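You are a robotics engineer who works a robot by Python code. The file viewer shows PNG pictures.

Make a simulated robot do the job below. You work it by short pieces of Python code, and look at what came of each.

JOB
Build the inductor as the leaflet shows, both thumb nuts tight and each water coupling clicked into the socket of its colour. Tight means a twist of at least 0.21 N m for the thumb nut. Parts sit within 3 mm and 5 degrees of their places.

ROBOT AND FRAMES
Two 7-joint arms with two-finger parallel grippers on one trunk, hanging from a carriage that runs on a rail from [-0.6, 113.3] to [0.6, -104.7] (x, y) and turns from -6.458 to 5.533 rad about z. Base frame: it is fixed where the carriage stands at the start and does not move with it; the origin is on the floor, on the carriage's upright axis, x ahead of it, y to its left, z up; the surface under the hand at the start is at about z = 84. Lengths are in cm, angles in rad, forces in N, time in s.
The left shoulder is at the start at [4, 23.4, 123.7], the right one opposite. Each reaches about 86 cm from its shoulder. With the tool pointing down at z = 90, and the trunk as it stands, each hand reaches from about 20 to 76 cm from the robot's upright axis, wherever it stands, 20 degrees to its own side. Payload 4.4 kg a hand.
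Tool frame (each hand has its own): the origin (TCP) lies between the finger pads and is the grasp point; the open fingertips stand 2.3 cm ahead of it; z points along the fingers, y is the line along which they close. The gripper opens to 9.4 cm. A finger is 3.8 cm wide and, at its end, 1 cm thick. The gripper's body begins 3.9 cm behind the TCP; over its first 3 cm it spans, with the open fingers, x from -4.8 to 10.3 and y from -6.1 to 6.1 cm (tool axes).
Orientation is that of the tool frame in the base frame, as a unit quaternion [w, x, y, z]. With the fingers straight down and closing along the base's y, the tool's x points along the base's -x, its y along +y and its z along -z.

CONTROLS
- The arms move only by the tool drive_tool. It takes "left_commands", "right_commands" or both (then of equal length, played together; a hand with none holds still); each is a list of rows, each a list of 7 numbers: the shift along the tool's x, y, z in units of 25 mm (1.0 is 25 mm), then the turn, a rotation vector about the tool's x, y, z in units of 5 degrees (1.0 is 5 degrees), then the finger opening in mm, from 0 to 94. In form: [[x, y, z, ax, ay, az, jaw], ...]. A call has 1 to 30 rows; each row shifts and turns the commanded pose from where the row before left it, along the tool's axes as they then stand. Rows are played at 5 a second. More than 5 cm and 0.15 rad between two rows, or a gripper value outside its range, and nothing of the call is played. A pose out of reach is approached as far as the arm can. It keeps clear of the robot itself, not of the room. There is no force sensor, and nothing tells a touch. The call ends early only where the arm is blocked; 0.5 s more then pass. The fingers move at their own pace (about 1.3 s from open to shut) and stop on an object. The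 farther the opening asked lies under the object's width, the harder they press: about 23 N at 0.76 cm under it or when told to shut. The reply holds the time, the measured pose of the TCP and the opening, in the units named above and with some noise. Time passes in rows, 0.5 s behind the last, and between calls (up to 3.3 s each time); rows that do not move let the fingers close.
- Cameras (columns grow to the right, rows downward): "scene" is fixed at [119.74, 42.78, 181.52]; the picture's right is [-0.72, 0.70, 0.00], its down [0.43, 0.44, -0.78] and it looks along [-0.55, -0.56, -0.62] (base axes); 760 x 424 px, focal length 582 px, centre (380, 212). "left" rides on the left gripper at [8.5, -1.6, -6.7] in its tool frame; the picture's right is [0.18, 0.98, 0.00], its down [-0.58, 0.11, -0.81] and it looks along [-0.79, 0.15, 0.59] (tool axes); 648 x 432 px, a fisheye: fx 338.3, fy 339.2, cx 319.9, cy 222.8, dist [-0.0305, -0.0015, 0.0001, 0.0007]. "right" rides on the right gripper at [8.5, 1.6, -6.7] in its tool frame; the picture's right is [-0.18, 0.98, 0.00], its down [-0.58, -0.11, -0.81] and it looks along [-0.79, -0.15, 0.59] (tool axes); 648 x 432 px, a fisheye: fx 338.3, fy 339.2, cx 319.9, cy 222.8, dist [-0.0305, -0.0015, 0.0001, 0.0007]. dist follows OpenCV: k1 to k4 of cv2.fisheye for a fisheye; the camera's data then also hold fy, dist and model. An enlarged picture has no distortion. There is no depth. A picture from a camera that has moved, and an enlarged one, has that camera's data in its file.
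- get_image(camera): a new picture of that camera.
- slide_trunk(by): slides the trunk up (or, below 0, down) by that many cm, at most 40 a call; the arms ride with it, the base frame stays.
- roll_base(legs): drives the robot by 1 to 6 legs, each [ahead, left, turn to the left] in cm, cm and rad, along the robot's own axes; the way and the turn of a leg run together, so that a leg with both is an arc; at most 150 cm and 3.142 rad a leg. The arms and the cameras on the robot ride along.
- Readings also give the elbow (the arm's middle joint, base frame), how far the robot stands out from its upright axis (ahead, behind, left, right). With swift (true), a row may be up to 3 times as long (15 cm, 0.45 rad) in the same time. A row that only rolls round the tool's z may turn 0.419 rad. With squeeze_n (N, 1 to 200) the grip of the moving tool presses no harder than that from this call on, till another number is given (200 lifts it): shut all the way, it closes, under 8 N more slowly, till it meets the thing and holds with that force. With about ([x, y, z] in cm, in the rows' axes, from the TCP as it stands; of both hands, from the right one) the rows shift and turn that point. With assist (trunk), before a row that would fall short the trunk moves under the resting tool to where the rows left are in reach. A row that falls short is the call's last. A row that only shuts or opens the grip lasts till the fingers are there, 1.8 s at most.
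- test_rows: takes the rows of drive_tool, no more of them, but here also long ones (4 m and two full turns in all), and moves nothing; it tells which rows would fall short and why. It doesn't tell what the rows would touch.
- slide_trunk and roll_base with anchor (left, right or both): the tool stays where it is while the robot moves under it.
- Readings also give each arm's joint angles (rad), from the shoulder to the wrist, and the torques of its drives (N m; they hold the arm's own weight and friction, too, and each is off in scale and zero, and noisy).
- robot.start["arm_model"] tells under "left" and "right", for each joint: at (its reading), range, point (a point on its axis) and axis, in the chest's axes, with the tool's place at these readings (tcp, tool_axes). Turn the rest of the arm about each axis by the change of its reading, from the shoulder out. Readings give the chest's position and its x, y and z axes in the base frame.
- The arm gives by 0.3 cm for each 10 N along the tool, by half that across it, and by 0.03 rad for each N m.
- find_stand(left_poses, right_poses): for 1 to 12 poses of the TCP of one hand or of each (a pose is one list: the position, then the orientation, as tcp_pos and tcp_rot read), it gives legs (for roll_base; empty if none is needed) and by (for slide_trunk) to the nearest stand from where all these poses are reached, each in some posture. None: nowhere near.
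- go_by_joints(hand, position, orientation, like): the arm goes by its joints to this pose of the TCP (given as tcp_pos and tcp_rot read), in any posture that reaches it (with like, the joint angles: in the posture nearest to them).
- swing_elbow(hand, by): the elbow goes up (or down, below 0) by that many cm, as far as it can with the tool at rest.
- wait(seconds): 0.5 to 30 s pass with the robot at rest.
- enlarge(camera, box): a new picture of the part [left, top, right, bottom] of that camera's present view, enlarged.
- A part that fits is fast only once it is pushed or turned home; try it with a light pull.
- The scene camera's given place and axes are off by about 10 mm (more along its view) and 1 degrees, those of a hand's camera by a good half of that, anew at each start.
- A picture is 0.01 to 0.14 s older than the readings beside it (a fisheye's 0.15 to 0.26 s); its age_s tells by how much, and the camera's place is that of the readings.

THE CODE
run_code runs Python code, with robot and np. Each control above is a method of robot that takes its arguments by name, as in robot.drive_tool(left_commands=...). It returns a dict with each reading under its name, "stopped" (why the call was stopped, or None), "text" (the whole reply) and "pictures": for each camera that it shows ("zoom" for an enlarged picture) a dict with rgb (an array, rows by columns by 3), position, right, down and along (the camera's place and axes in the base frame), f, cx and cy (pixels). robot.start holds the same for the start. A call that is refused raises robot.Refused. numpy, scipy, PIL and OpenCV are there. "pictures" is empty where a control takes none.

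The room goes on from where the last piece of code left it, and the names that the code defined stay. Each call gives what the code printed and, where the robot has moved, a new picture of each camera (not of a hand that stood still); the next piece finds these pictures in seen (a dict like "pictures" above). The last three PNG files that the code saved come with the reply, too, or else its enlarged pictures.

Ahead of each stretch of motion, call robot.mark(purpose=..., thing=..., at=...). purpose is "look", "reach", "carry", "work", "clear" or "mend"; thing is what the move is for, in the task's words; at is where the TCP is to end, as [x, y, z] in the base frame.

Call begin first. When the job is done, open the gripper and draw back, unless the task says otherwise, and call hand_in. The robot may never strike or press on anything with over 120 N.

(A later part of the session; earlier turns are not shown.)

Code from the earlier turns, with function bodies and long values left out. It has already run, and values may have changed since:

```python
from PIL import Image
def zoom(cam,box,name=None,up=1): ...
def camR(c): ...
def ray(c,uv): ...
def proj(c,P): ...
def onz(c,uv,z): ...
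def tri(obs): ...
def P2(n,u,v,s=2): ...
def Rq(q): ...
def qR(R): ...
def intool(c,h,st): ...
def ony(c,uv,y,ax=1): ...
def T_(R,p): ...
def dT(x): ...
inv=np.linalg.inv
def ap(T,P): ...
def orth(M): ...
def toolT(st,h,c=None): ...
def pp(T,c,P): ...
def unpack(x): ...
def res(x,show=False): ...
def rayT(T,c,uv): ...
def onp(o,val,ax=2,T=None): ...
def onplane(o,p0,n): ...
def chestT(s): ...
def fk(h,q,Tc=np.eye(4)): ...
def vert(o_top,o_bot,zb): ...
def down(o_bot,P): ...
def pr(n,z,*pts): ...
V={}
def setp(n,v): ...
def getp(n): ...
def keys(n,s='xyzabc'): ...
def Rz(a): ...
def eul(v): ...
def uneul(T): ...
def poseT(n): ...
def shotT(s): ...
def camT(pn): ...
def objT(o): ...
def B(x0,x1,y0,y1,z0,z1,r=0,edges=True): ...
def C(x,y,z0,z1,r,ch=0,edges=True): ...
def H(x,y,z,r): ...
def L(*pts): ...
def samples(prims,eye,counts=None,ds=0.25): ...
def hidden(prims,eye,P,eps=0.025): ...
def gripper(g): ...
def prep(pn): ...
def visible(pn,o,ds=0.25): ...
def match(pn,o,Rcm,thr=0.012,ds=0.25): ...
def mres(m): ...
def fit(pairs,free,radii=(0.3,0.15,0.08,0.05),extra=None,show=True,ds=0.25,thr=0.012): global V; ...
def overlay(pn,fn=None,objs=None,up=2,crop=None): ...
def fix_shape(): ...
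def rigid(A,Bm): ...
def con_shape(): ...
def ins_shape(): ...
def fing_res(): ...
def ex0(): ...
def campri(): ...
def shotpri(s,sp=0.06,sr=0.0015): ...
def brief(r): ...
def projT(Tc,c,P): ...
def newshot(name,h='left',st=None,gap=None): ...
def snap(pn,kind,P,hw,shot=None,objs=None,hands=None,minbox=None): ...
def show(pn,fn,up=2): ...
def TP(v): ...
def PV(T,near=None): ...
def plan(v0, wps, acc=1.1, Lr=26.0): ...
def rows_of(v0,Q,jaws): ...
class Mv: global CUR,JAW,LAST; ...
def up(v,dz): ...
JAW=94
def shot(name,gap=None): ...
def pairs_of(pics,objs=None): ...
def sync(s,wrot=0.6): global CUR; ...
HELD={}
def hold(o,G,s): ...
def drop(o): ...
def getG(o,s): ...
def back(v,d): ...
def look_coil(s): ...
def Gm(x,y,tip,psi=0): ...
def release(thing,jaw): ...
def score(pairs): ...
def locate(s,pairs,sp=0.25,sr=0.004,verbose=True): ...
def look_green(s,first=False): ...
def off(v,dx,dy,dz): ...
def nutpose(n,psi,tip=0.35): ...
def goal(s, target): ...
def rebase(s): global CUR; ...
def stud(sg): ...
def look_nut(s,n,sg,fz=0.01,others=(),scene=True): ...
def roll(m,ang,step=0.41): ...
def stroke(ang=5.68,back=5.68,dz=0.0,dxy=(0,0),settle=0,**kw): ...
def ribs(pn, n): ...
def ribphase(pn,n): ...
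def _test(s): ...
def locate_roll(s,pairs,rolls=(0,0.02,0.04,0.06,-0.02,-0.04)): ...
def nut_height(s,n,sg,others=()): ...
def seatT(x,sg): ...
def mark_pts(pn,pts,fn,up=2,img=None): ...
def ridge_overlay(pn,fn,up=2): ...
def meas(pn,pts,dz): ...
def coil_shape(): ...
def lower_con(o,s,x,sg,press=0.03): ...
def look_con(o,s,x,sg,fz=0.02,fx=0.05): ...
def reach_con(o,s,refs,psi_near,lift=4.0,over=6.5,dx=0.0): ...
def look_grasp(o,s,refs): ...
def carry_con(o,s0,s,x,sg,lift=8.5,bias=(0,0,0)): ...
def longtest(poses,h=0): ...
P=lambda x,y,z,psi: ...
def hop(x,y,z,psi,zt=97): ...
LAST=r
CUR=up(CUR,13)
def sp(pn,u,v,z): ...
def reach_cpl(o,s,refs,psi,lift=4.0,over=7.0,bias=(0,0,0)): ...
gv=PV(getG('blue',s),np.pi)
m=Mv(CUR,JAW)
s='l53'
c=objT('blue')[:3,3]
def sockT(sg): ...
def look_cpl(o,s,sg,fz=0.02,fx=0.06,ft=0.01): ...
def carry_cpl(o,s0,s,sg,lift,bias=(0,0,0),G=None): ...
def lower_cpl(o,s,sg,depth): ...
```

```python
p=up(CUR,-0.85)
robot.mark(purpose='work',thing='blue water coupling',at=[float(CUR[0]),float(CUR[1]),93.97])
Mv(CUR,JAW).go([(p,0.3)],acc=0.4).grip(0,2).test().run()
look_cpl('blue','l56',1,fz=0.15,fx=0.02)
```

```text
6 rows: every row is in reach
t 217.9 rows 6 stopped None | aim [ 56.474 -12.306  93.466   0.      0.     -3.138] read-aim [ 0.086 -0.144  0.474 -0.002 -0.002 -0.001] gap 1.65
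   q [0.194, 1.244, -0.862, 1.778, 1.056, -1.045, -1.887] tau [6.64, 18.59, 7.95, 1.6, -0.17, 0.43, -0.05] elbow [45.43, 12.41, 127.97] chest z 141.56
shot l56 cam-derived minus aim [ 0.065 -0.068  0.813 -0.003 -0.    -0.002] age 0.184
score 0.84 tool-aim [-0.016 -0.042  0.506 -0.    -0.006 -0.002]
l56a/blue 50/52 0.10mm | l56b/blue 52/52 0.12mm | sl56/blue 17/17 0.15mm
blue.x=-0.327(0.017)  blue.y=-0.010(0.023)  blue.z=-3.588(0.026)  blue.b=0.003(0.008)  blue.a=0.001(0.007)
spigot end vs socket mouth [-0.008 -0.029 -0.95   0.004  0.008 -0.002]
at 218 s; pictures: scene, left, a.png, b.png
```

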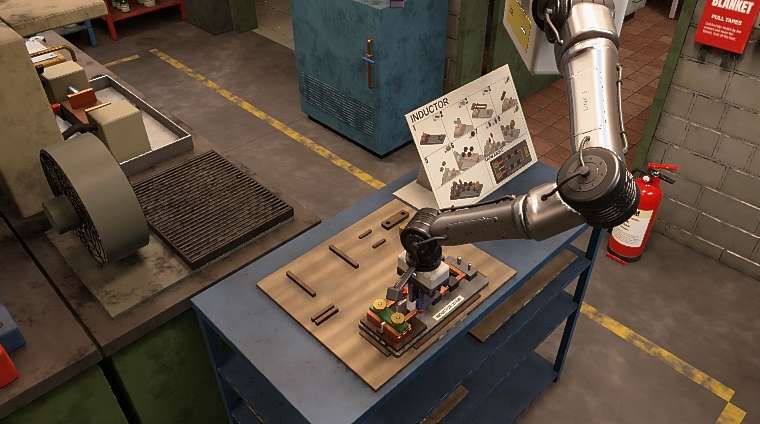

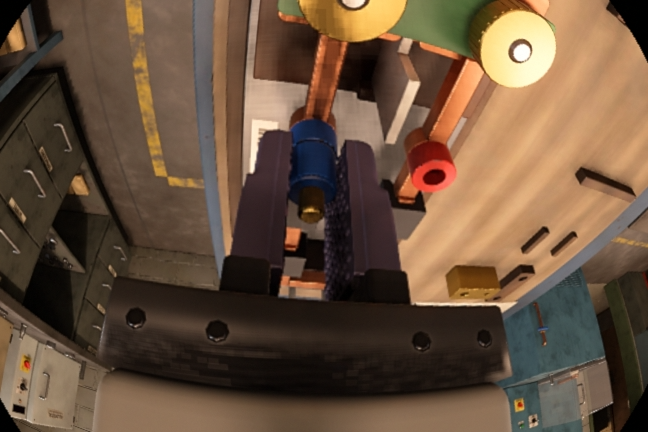

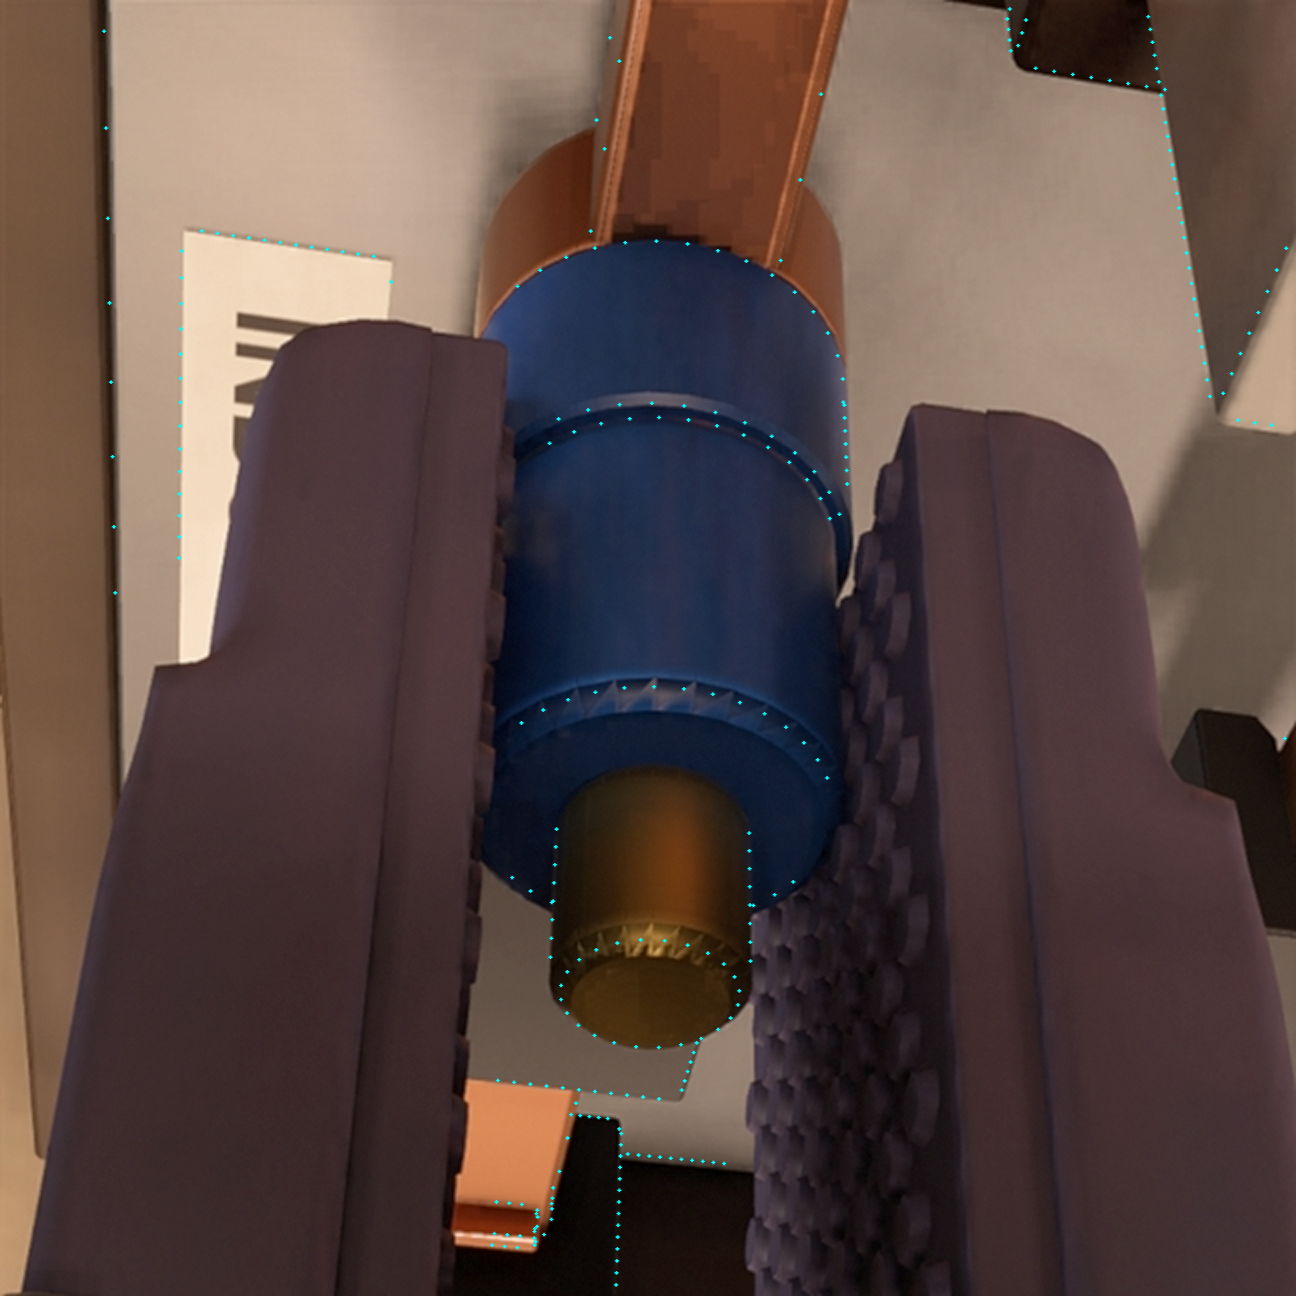

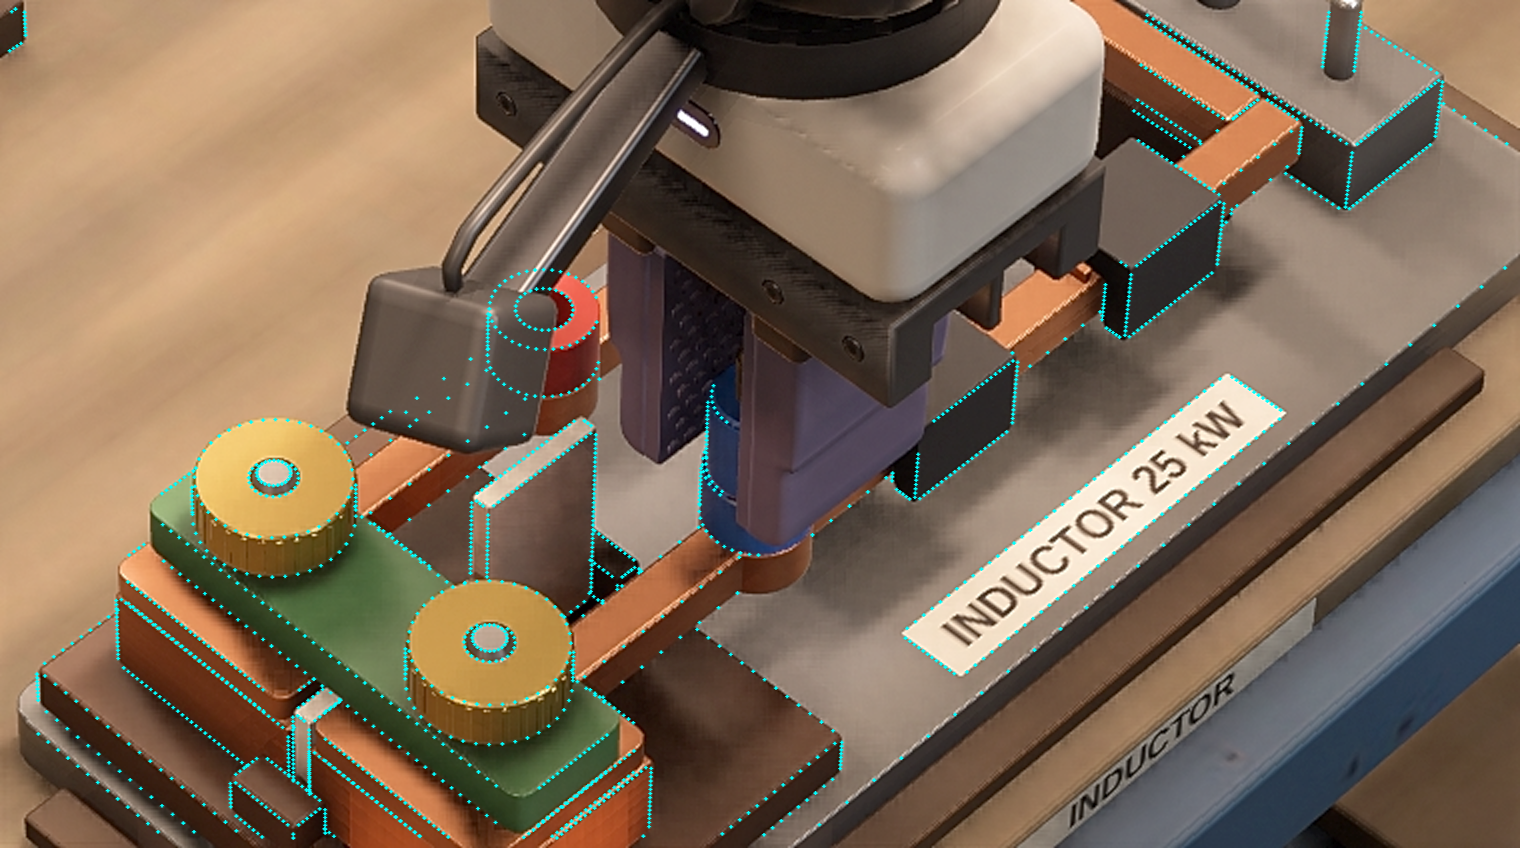

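```python
Mv(CUR,JAW).go([(up(CUR,0.74),0.35)],acc=0.4).grip(0,2).test().run()
look_cpl('blue','l57',1,fz=0.15,fx=0.02)
snap('s57c','scene',[25,-20,86],5,hands=['l57']);overlay('s57c','c.png')
```

```text
5 rows: every row is in reach
t 219.0 rows 5 stopped None | aim [ 56.474 -12.306  94.206   0.      0.     -3.138] read-aim [ 0.066 -0.124 -0.226  0.     0.002 -0.001] gap 1.65
   q [0.19, 1.25, -0.86, 1.782, 1.054, -1.038, -1.885] tau [8.84, 23.18, 10.99, 5.44, 0.72, -0.84, -0.06] elbow [45.44, 12.83, 128.03] chest z 141.54
shot l57 cam-derived minus aim [ 0.018  0.033  0.071  0.     0.002 -0.002] age 0.187
score 0.83 tool-aim [-0.028 -0.031 -0.201  0.002 -0.004 -0.003]
l57a/blue 50/52 0.12mm | l57b/blue 51/52 0.11mm | sl57/blue 17/17 0.14mm
blue.x=-0.329(0.017)  blue.y=-0.011(0.023)  blue.z=-3.589(0.026)  blue.b=0.004(0.008)  blue.a=0.000(0.007)
spigot end vs socket mouth [-0.008 -0.027 -0.917  0.     0.007 -0.003]
at 219 s; pictures: scene, a.png, b.png, c.png
```

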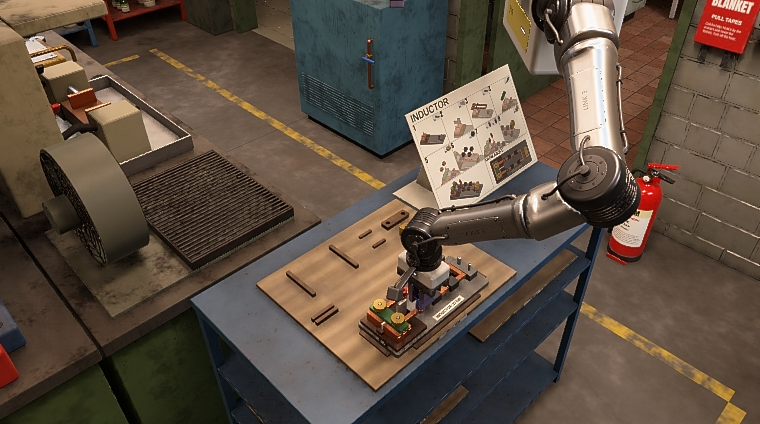

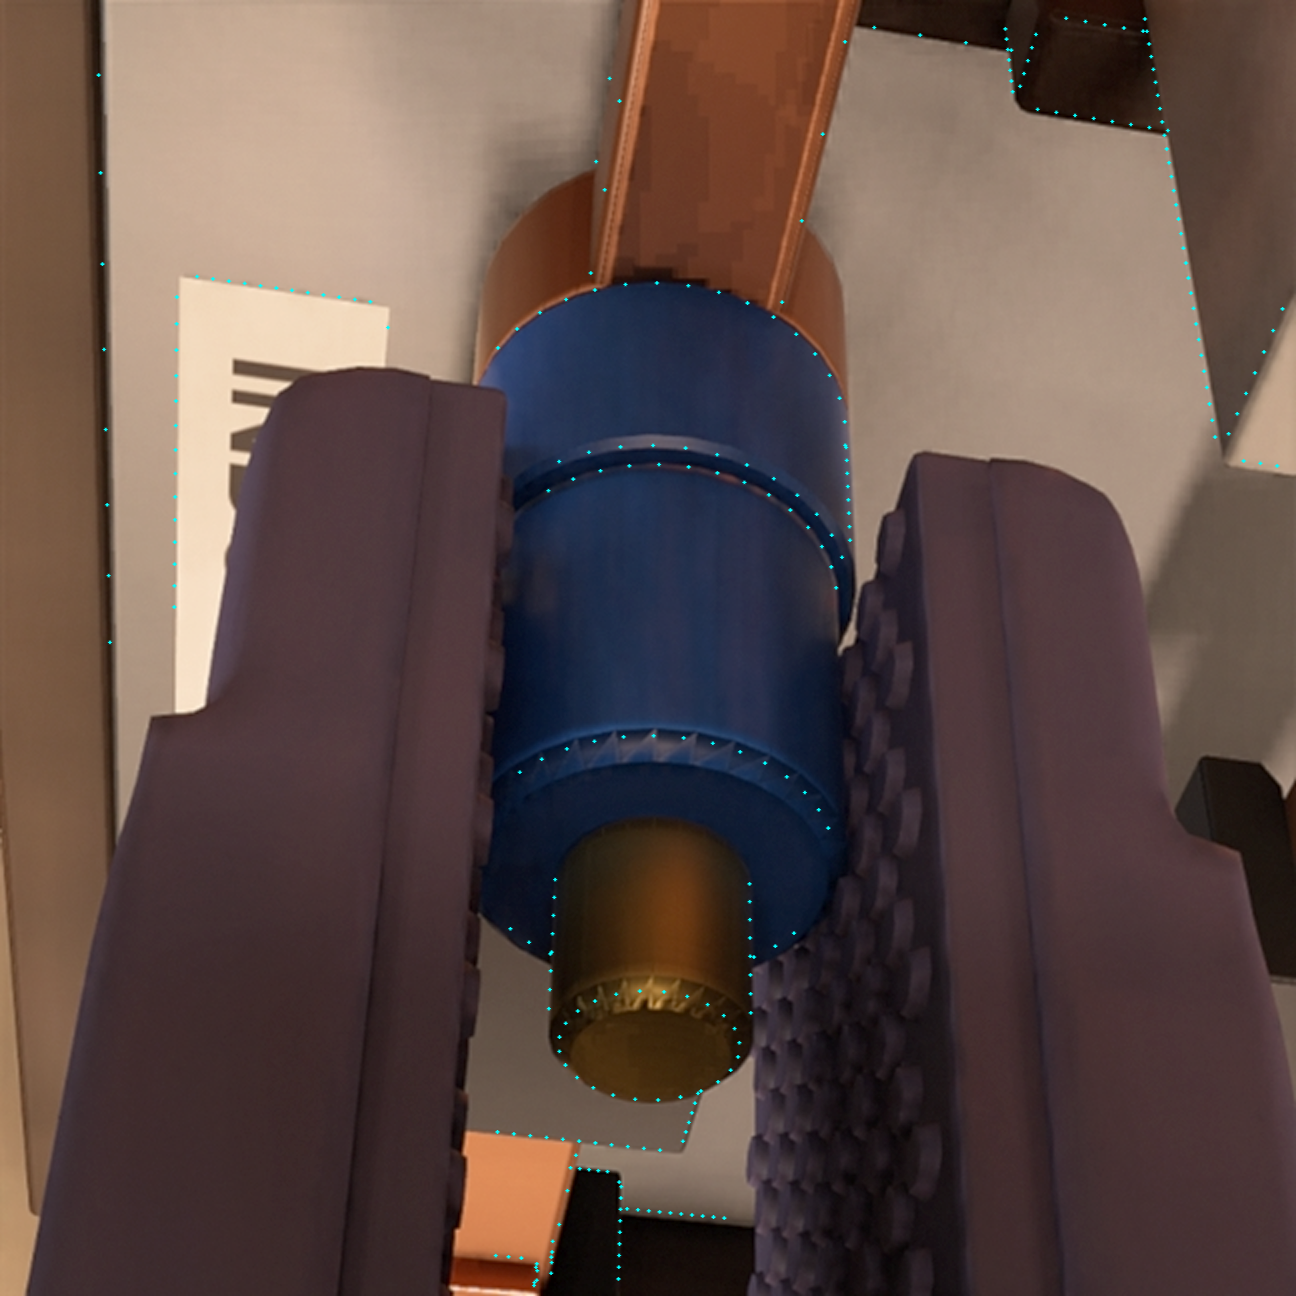

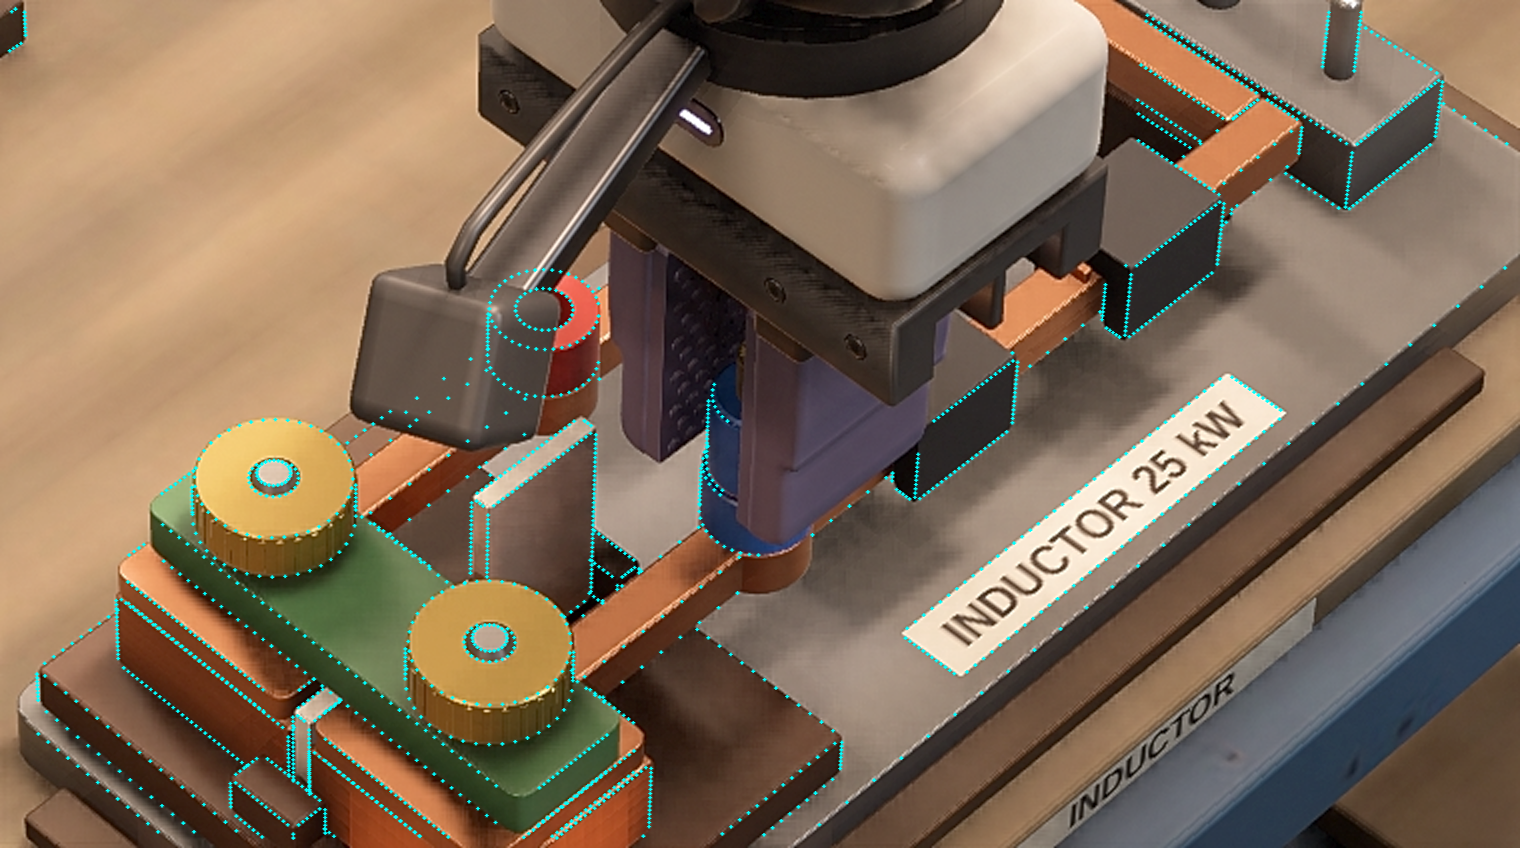

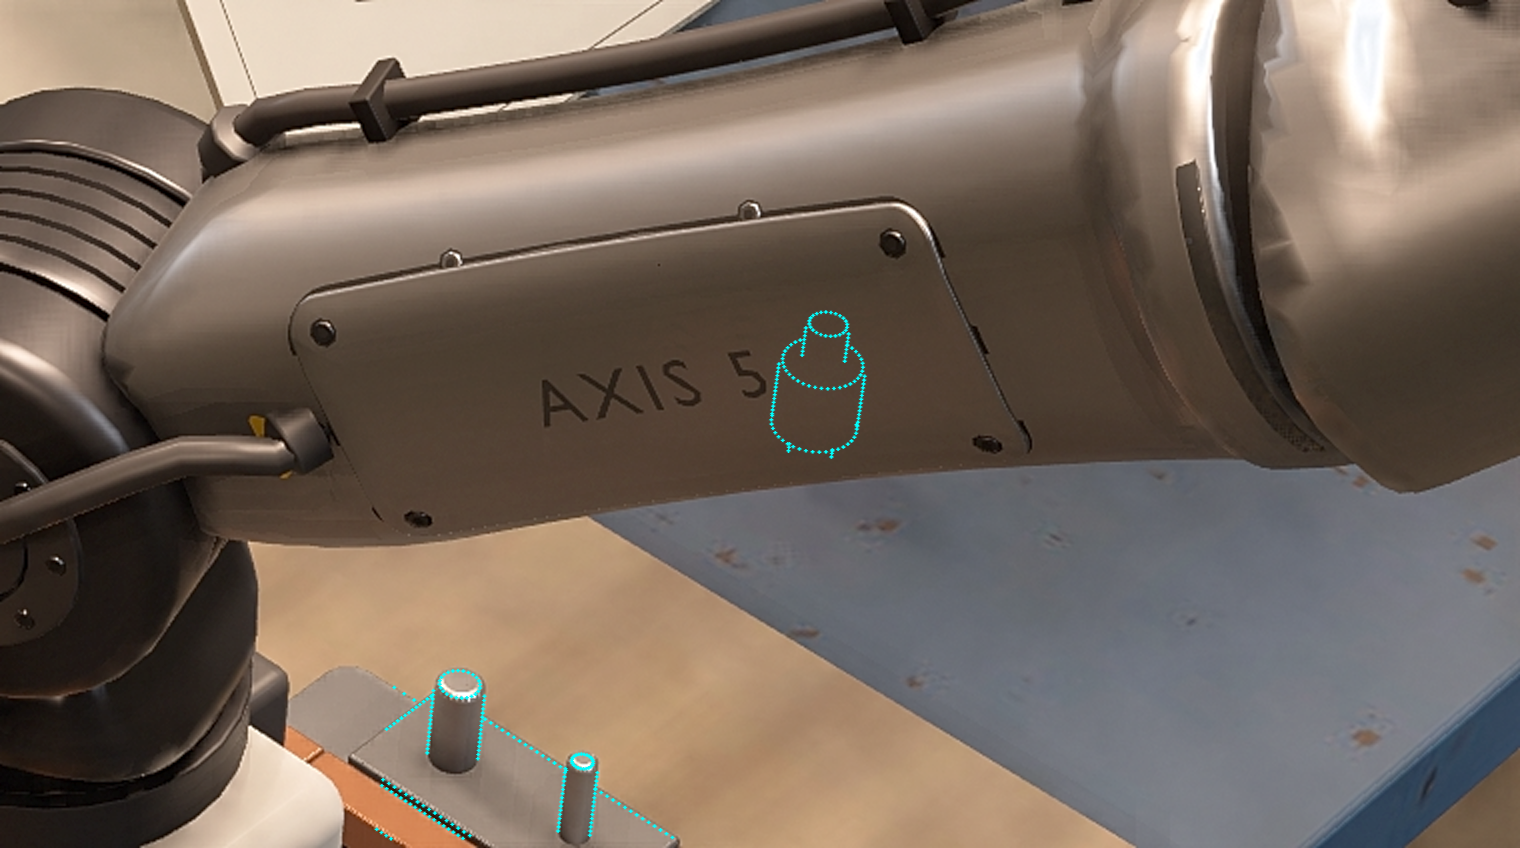

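```python
drop('blue');V['blue.z']-=0.03
release('blue water coupling',26)
reach_cpl('red','l58',['fix','brass','holder'],-np.pi,lift=4.3,over=7.3,bias=(0.2,-0.1,0.15))
```

```text
t 219.9 rows 1 stopped None | aim [ 56.474 -12.306  94.206   0.      0.     -3.138] read-aim [-0.074  0.046  0.134 -0.002  0.    -0.003] gap 2.58
   q [0.19, 1.255, -0.86, 1.789, 1.058, -1.044, -1.883] tau [9.38, 20.99, 10.93, 2.86, -0.02, -0.22, -0.11] elbow [45.52, 13.03, 128.22] chest z 141.56
[ 23.066 -19.924  87.774   0.      0.     -3.142]
20 rows: every row is in reach
t 223.9 rows 20 stopped None | aim [ 23.066 -19.924  87.774   0.      0.     -3.142] read-aim [-0.046  0.144  0.136 -0.002  0.     0.002] gap 3.55
   q [-0.096, 0.799, -1.147, 2.15, 0.213, -1.375, -1.182] tau [1.67, 10.74, 4.13, 9.05, 0.03, -0.2, -0.02] elbow [34.05, 9.31, 113.51] chest z 141.62
shot l58 cam-derived minus aim [-0.069  0.222  0.268  0.     0.002  0.001] age 0.203
l58b/red 78/79 0.15mm | l58a/red 74/79 0.07mm
Tl58.x=-0.320(0.047)  Tl58.y=-0.070(0.011)  Tl58.z=0.012(0.043)  Tl58.a=0.000(0.003)  Tl58.b=-0.000(0.004)  Tl58.c=-0.000(0.004)
score 0.70 tool-aim [-0.32   0.069 -0.012 -0.     0.002  0.001]
tool in part [-0.42  -0.031  3.81  -0.     0.002  3.143]
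at 224 s; pictures: scene, left, a.png, b.png
```

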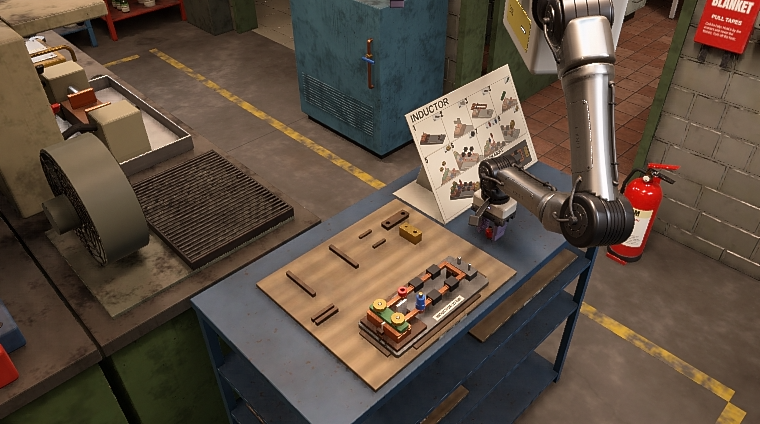

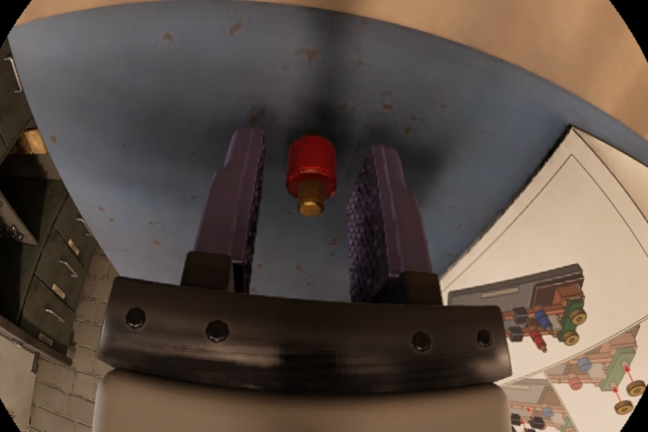

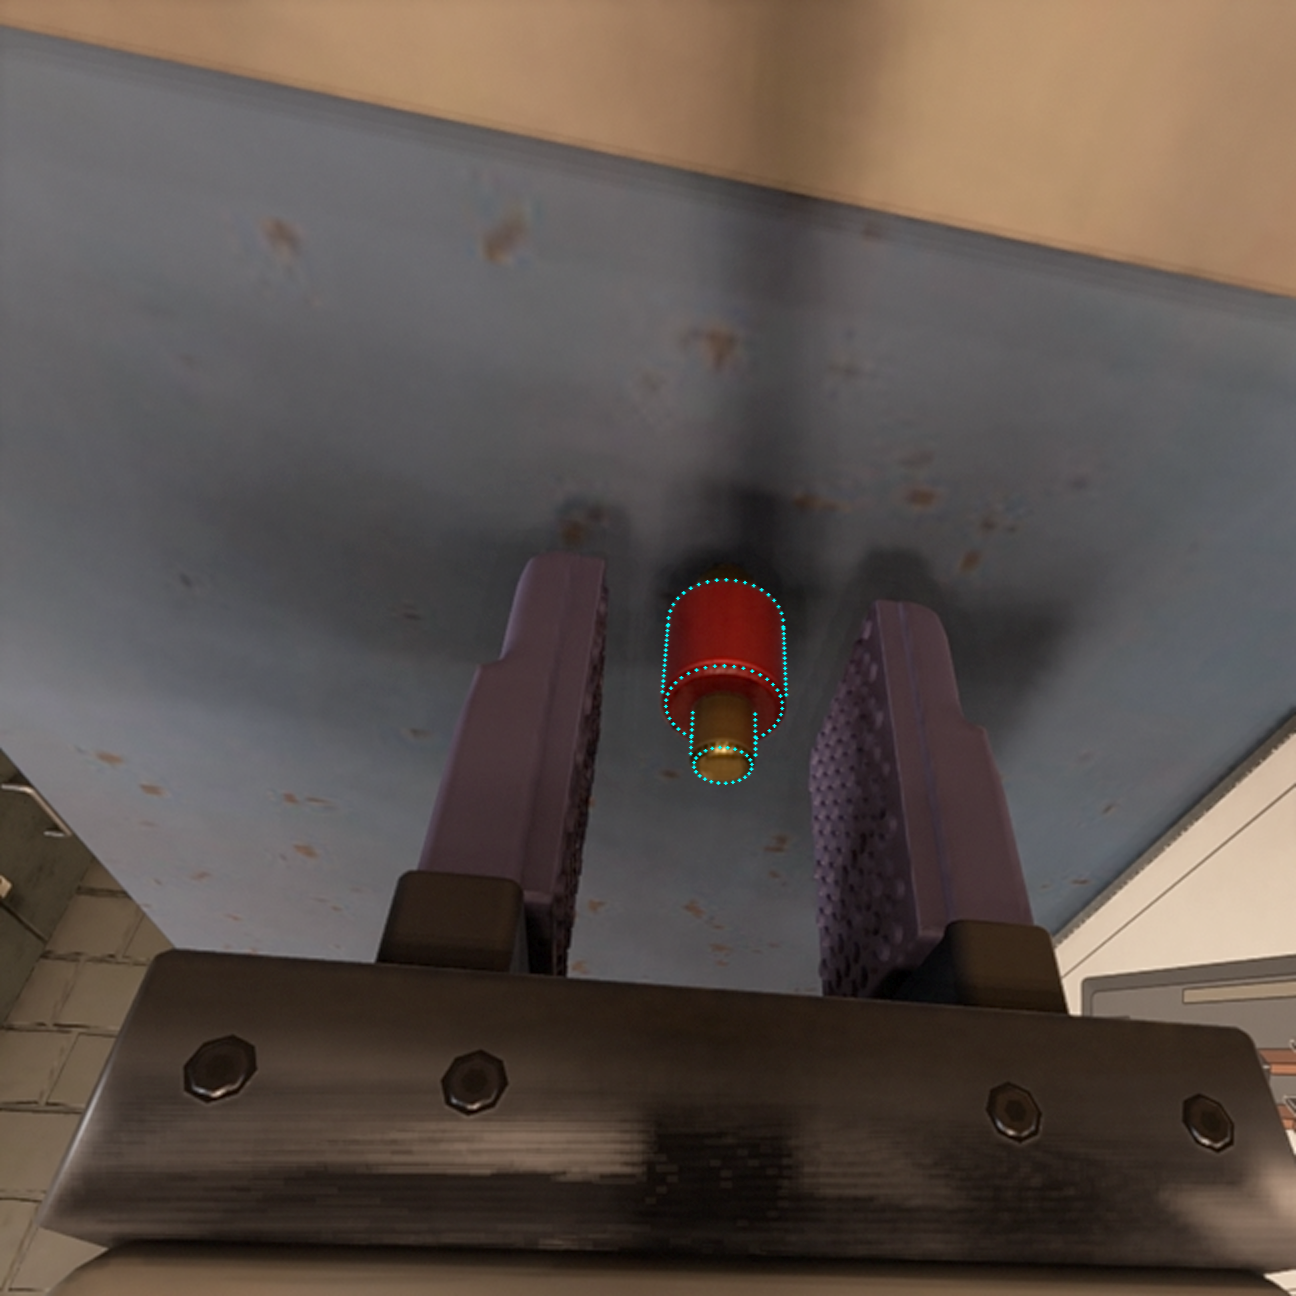

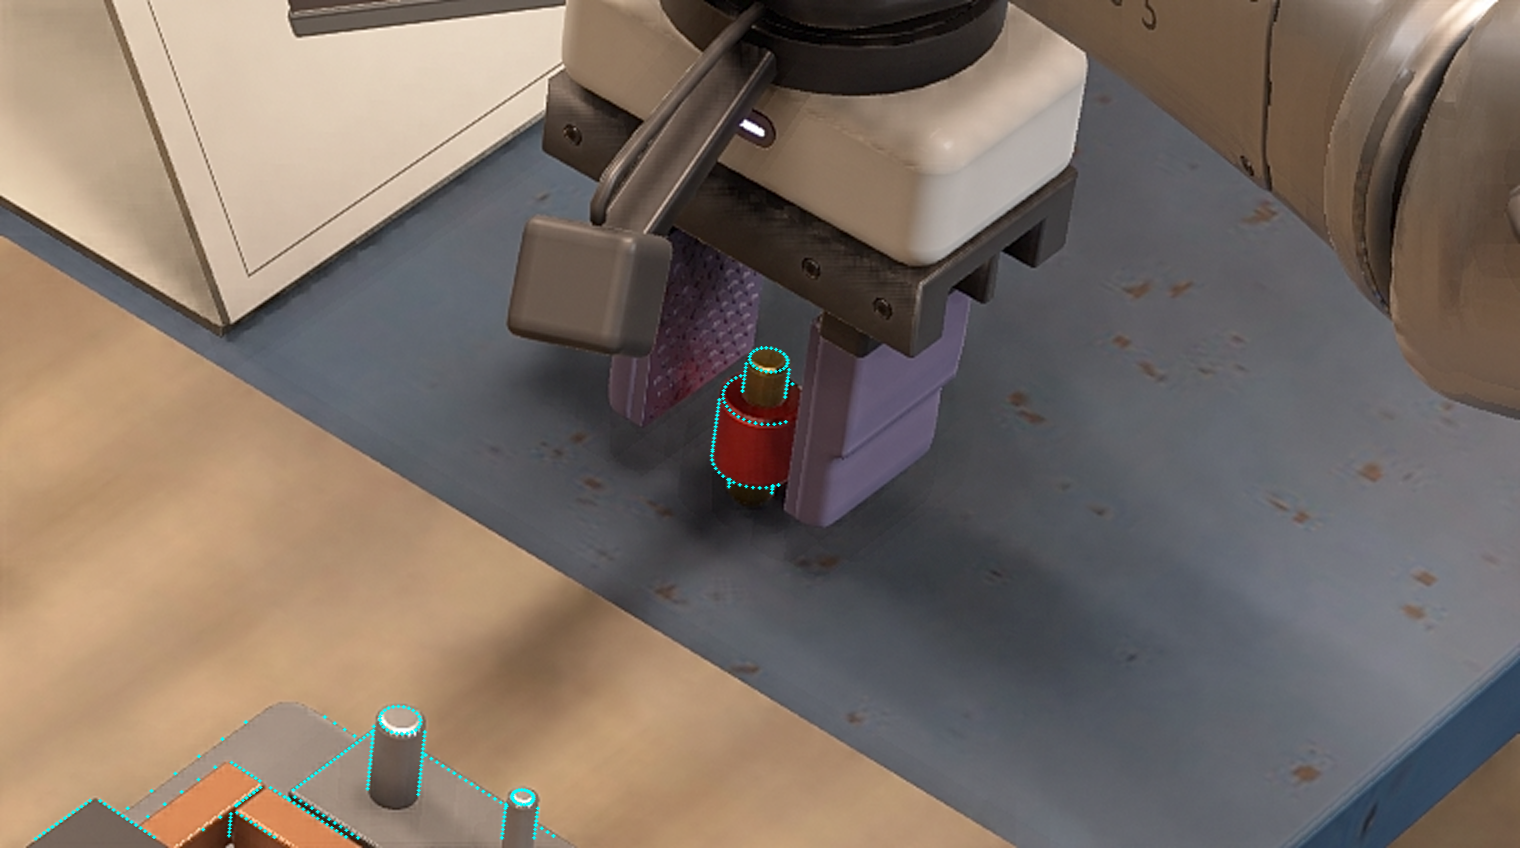

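```python
rebase('l58')
m=Mv(CUR,JAW);m.Q.append(off(CUR,0.05,0.03,-0.17));m.J.append(27);m.jaw=27;m.grip(27,1).grip(0).run()
s='l59';shot(s);c=objT('red')[:3,3]
snap(s+'a','left',c+[0,0,1.8],2.5,s);snap('s'+s,'scene',c+[0,0,2],5,hands=[s])
locate(s,pairs_of([s+'a'],['red']),sp=0.1)
print('tool in part',PV(getG('red',s),np.pi))
assert abs(LAST['left_finger_gap']-1.65)<0.1
gv=PV(getG('red',s),np.pi)
carry_cpl('red','l59','l60',-1,10.0,bias=(-0.3,0.05,-0.05))
```

```text
t 224.8 rows 3 stopped None | aim [ 22.796 -19.825  87.591   0.      0.     -3.142] read-aim [ 0.234  0.055  0.289  0.     0.    -0.008] gap 1.66
   q [-0.093, 0.799, -1.15, 2.147, 0.213, -1.372, -1.189] tau [2.12, 9.54, 3.55, 8.33, 0.01, -0.1, -0.01] elbow [34.2, 9.34, 113.39] chest z 141.62
shot l59 cam-derived minus aim [ 0.284  0.107  0.252  0.     0.002 -0.009] age 0.173
l59a/red 50/53 0.09mm
Tl59.x=-0.012(0.053)  Tl59.y=0.001(0.015)  Tl59.z=-0.035(0.047)  Tl59.a=-0.000(0.004)  Tl59.b=0.000(0.004)  Tl59.c=-0.000(0.004)
score 0.70 tool-aim [-0.012 -0.001  0.035  0.     0.002 -0.009]
tool in part [-0.383 -0.002  3.675  0.     0.002  3.133]
[ 56.11  -17.455  94.97    0.      0.     -3.138]
19 rows: every row is in reach
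t 228.7 rows 19 stopped None | aim [ 56.11  -17.455  95.97    0.      0.     -3.138] read-aim [ 0.18  -0.105  0.12  -0.002 -0.002 -0.005] gap 1.65
   q [0.267, 1.155, -0.82, 1.81, 1.019, -1.204, -1.843] tau [10.73, 18.97, 11.4, 3.27, -0.1, -0.26, -0.09] elbow [45.79, 10.49, 125.54] chest z 141.59
shot l60 cam-derived minus aim [ 0.195 -0.103  0.253 -0.001 -0.001 -0.004] age 0.185
shot l60 cam-derived minus aim [ 0.195 -0.103  0.253 -0.001 -0.001 -0.004] age 0.185
score 0.82 tool-aim [ 0.203 -0.028  0.031 -0.001 -0.006 -0.005]
l60a/red 50/52 0.12mm | l60b/red 52/52 0.15mm | sl60/red 16/16 0.37mm
red.x=-0.349(0.025)  red.y=-0.022(0.022)  red.z=-3.684(0.017)  red.b=0.006(0.007)  red.a=-0.001(0.007)
spigot end vs socket mouth [-0.15   0.055  0.97   0.003  0.011 -0.005]
at 229 s; pictures: scene, left, a.png, b.png
```

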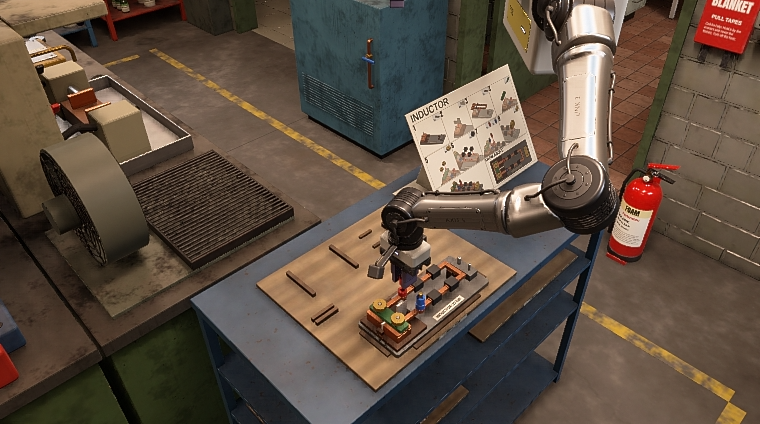

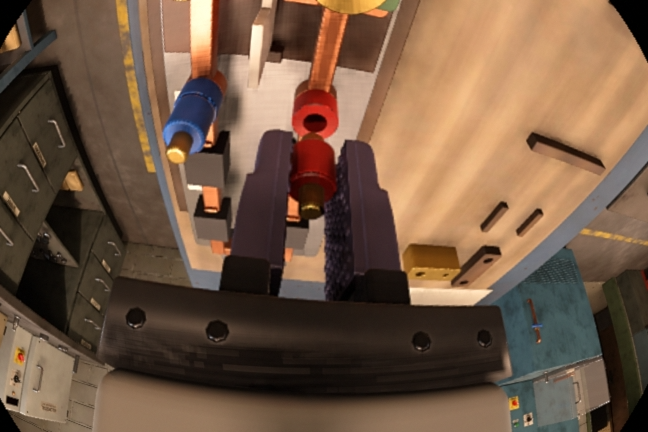

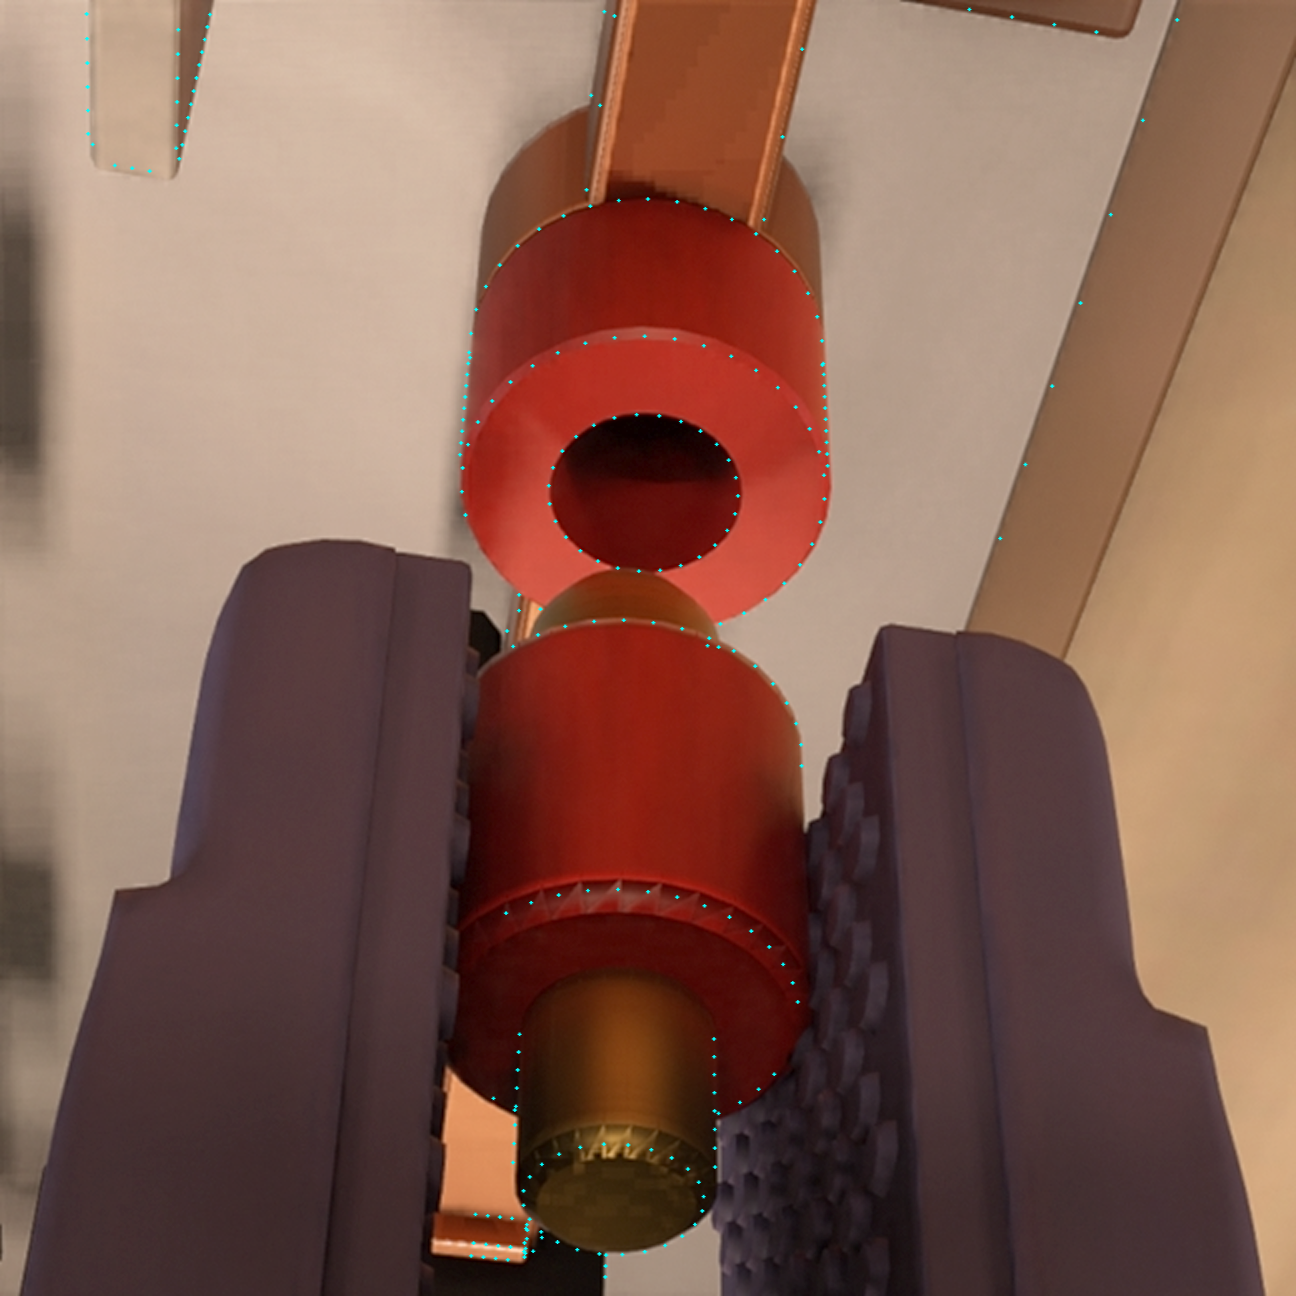

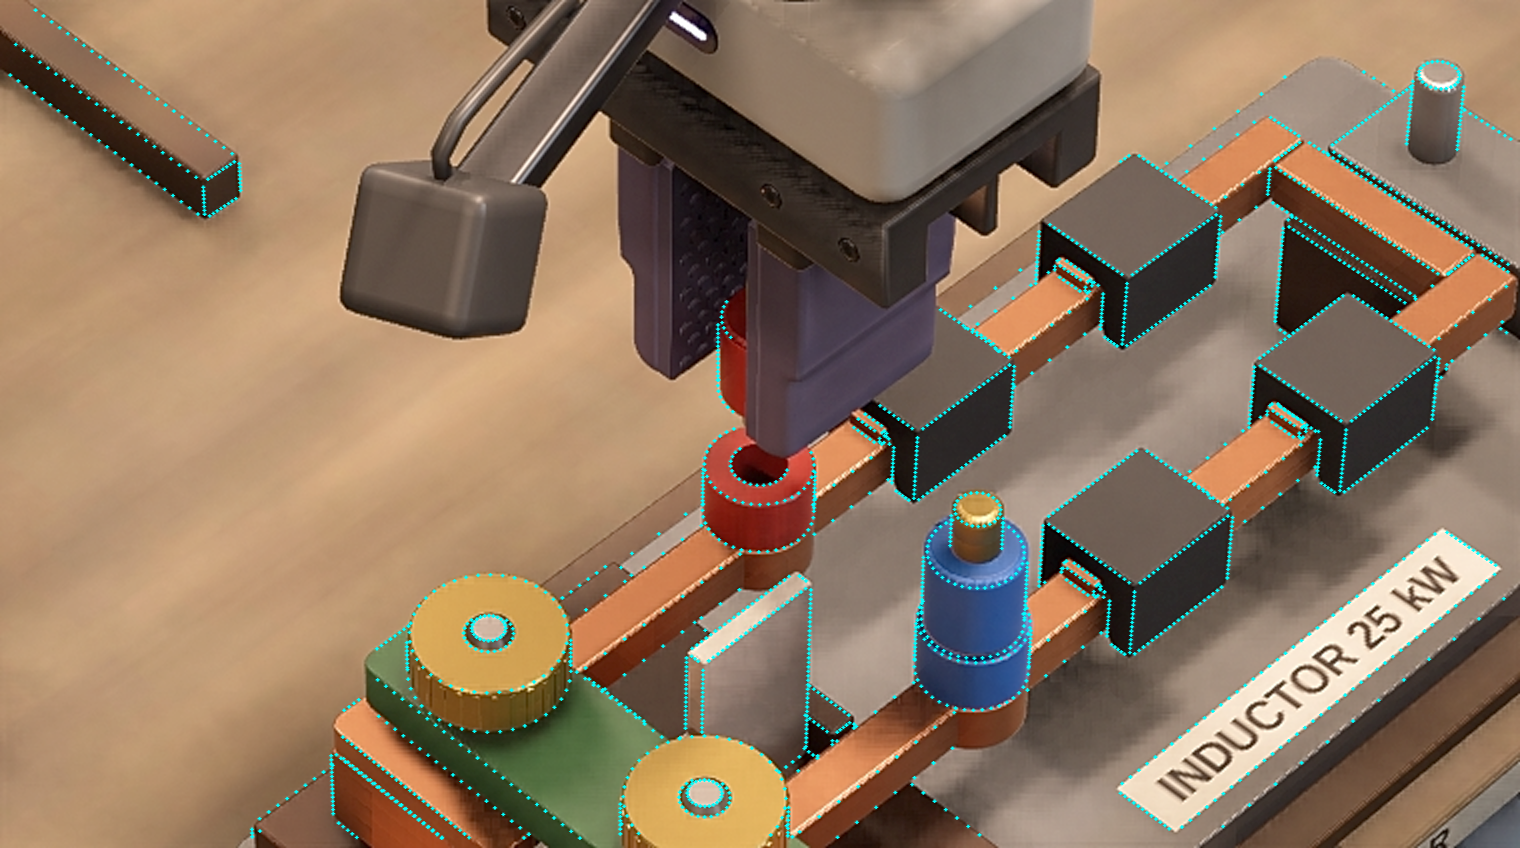

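```python
s='l60';o='red'
fit([(s+'a',o),(s+'b',o),('s'+s,o)],{o+'.x':0.1,o+'.y':0.05,o+'.z':0.08,o+'.b':0.005,o+'.a':0.003},(0.08,0.05,0.04))
print(uneul(inv(sockT(-1))@objT(o)))
overlay('s'+s,'b.png',up=4,crop=None)
Image.open('b.png').crop((1200,500,1800,1200)).resize((1200,1400)).save('b.png')
```

```text
l60a/red 51/52 0.08mm | l60b/red 51/52 0.11mm | sl60/red 15/15 0.10mm
red.x=-0.292(0.027)  red.y=-0.012(0.014)  red.z=-3.736(0.027)  red.b=0.007(0.005)  red.a=-0.001(0.003)
[-0.207  0.045  0.918  0.003  0.012 -0.005]
at 229 s; pictures: b.png
```

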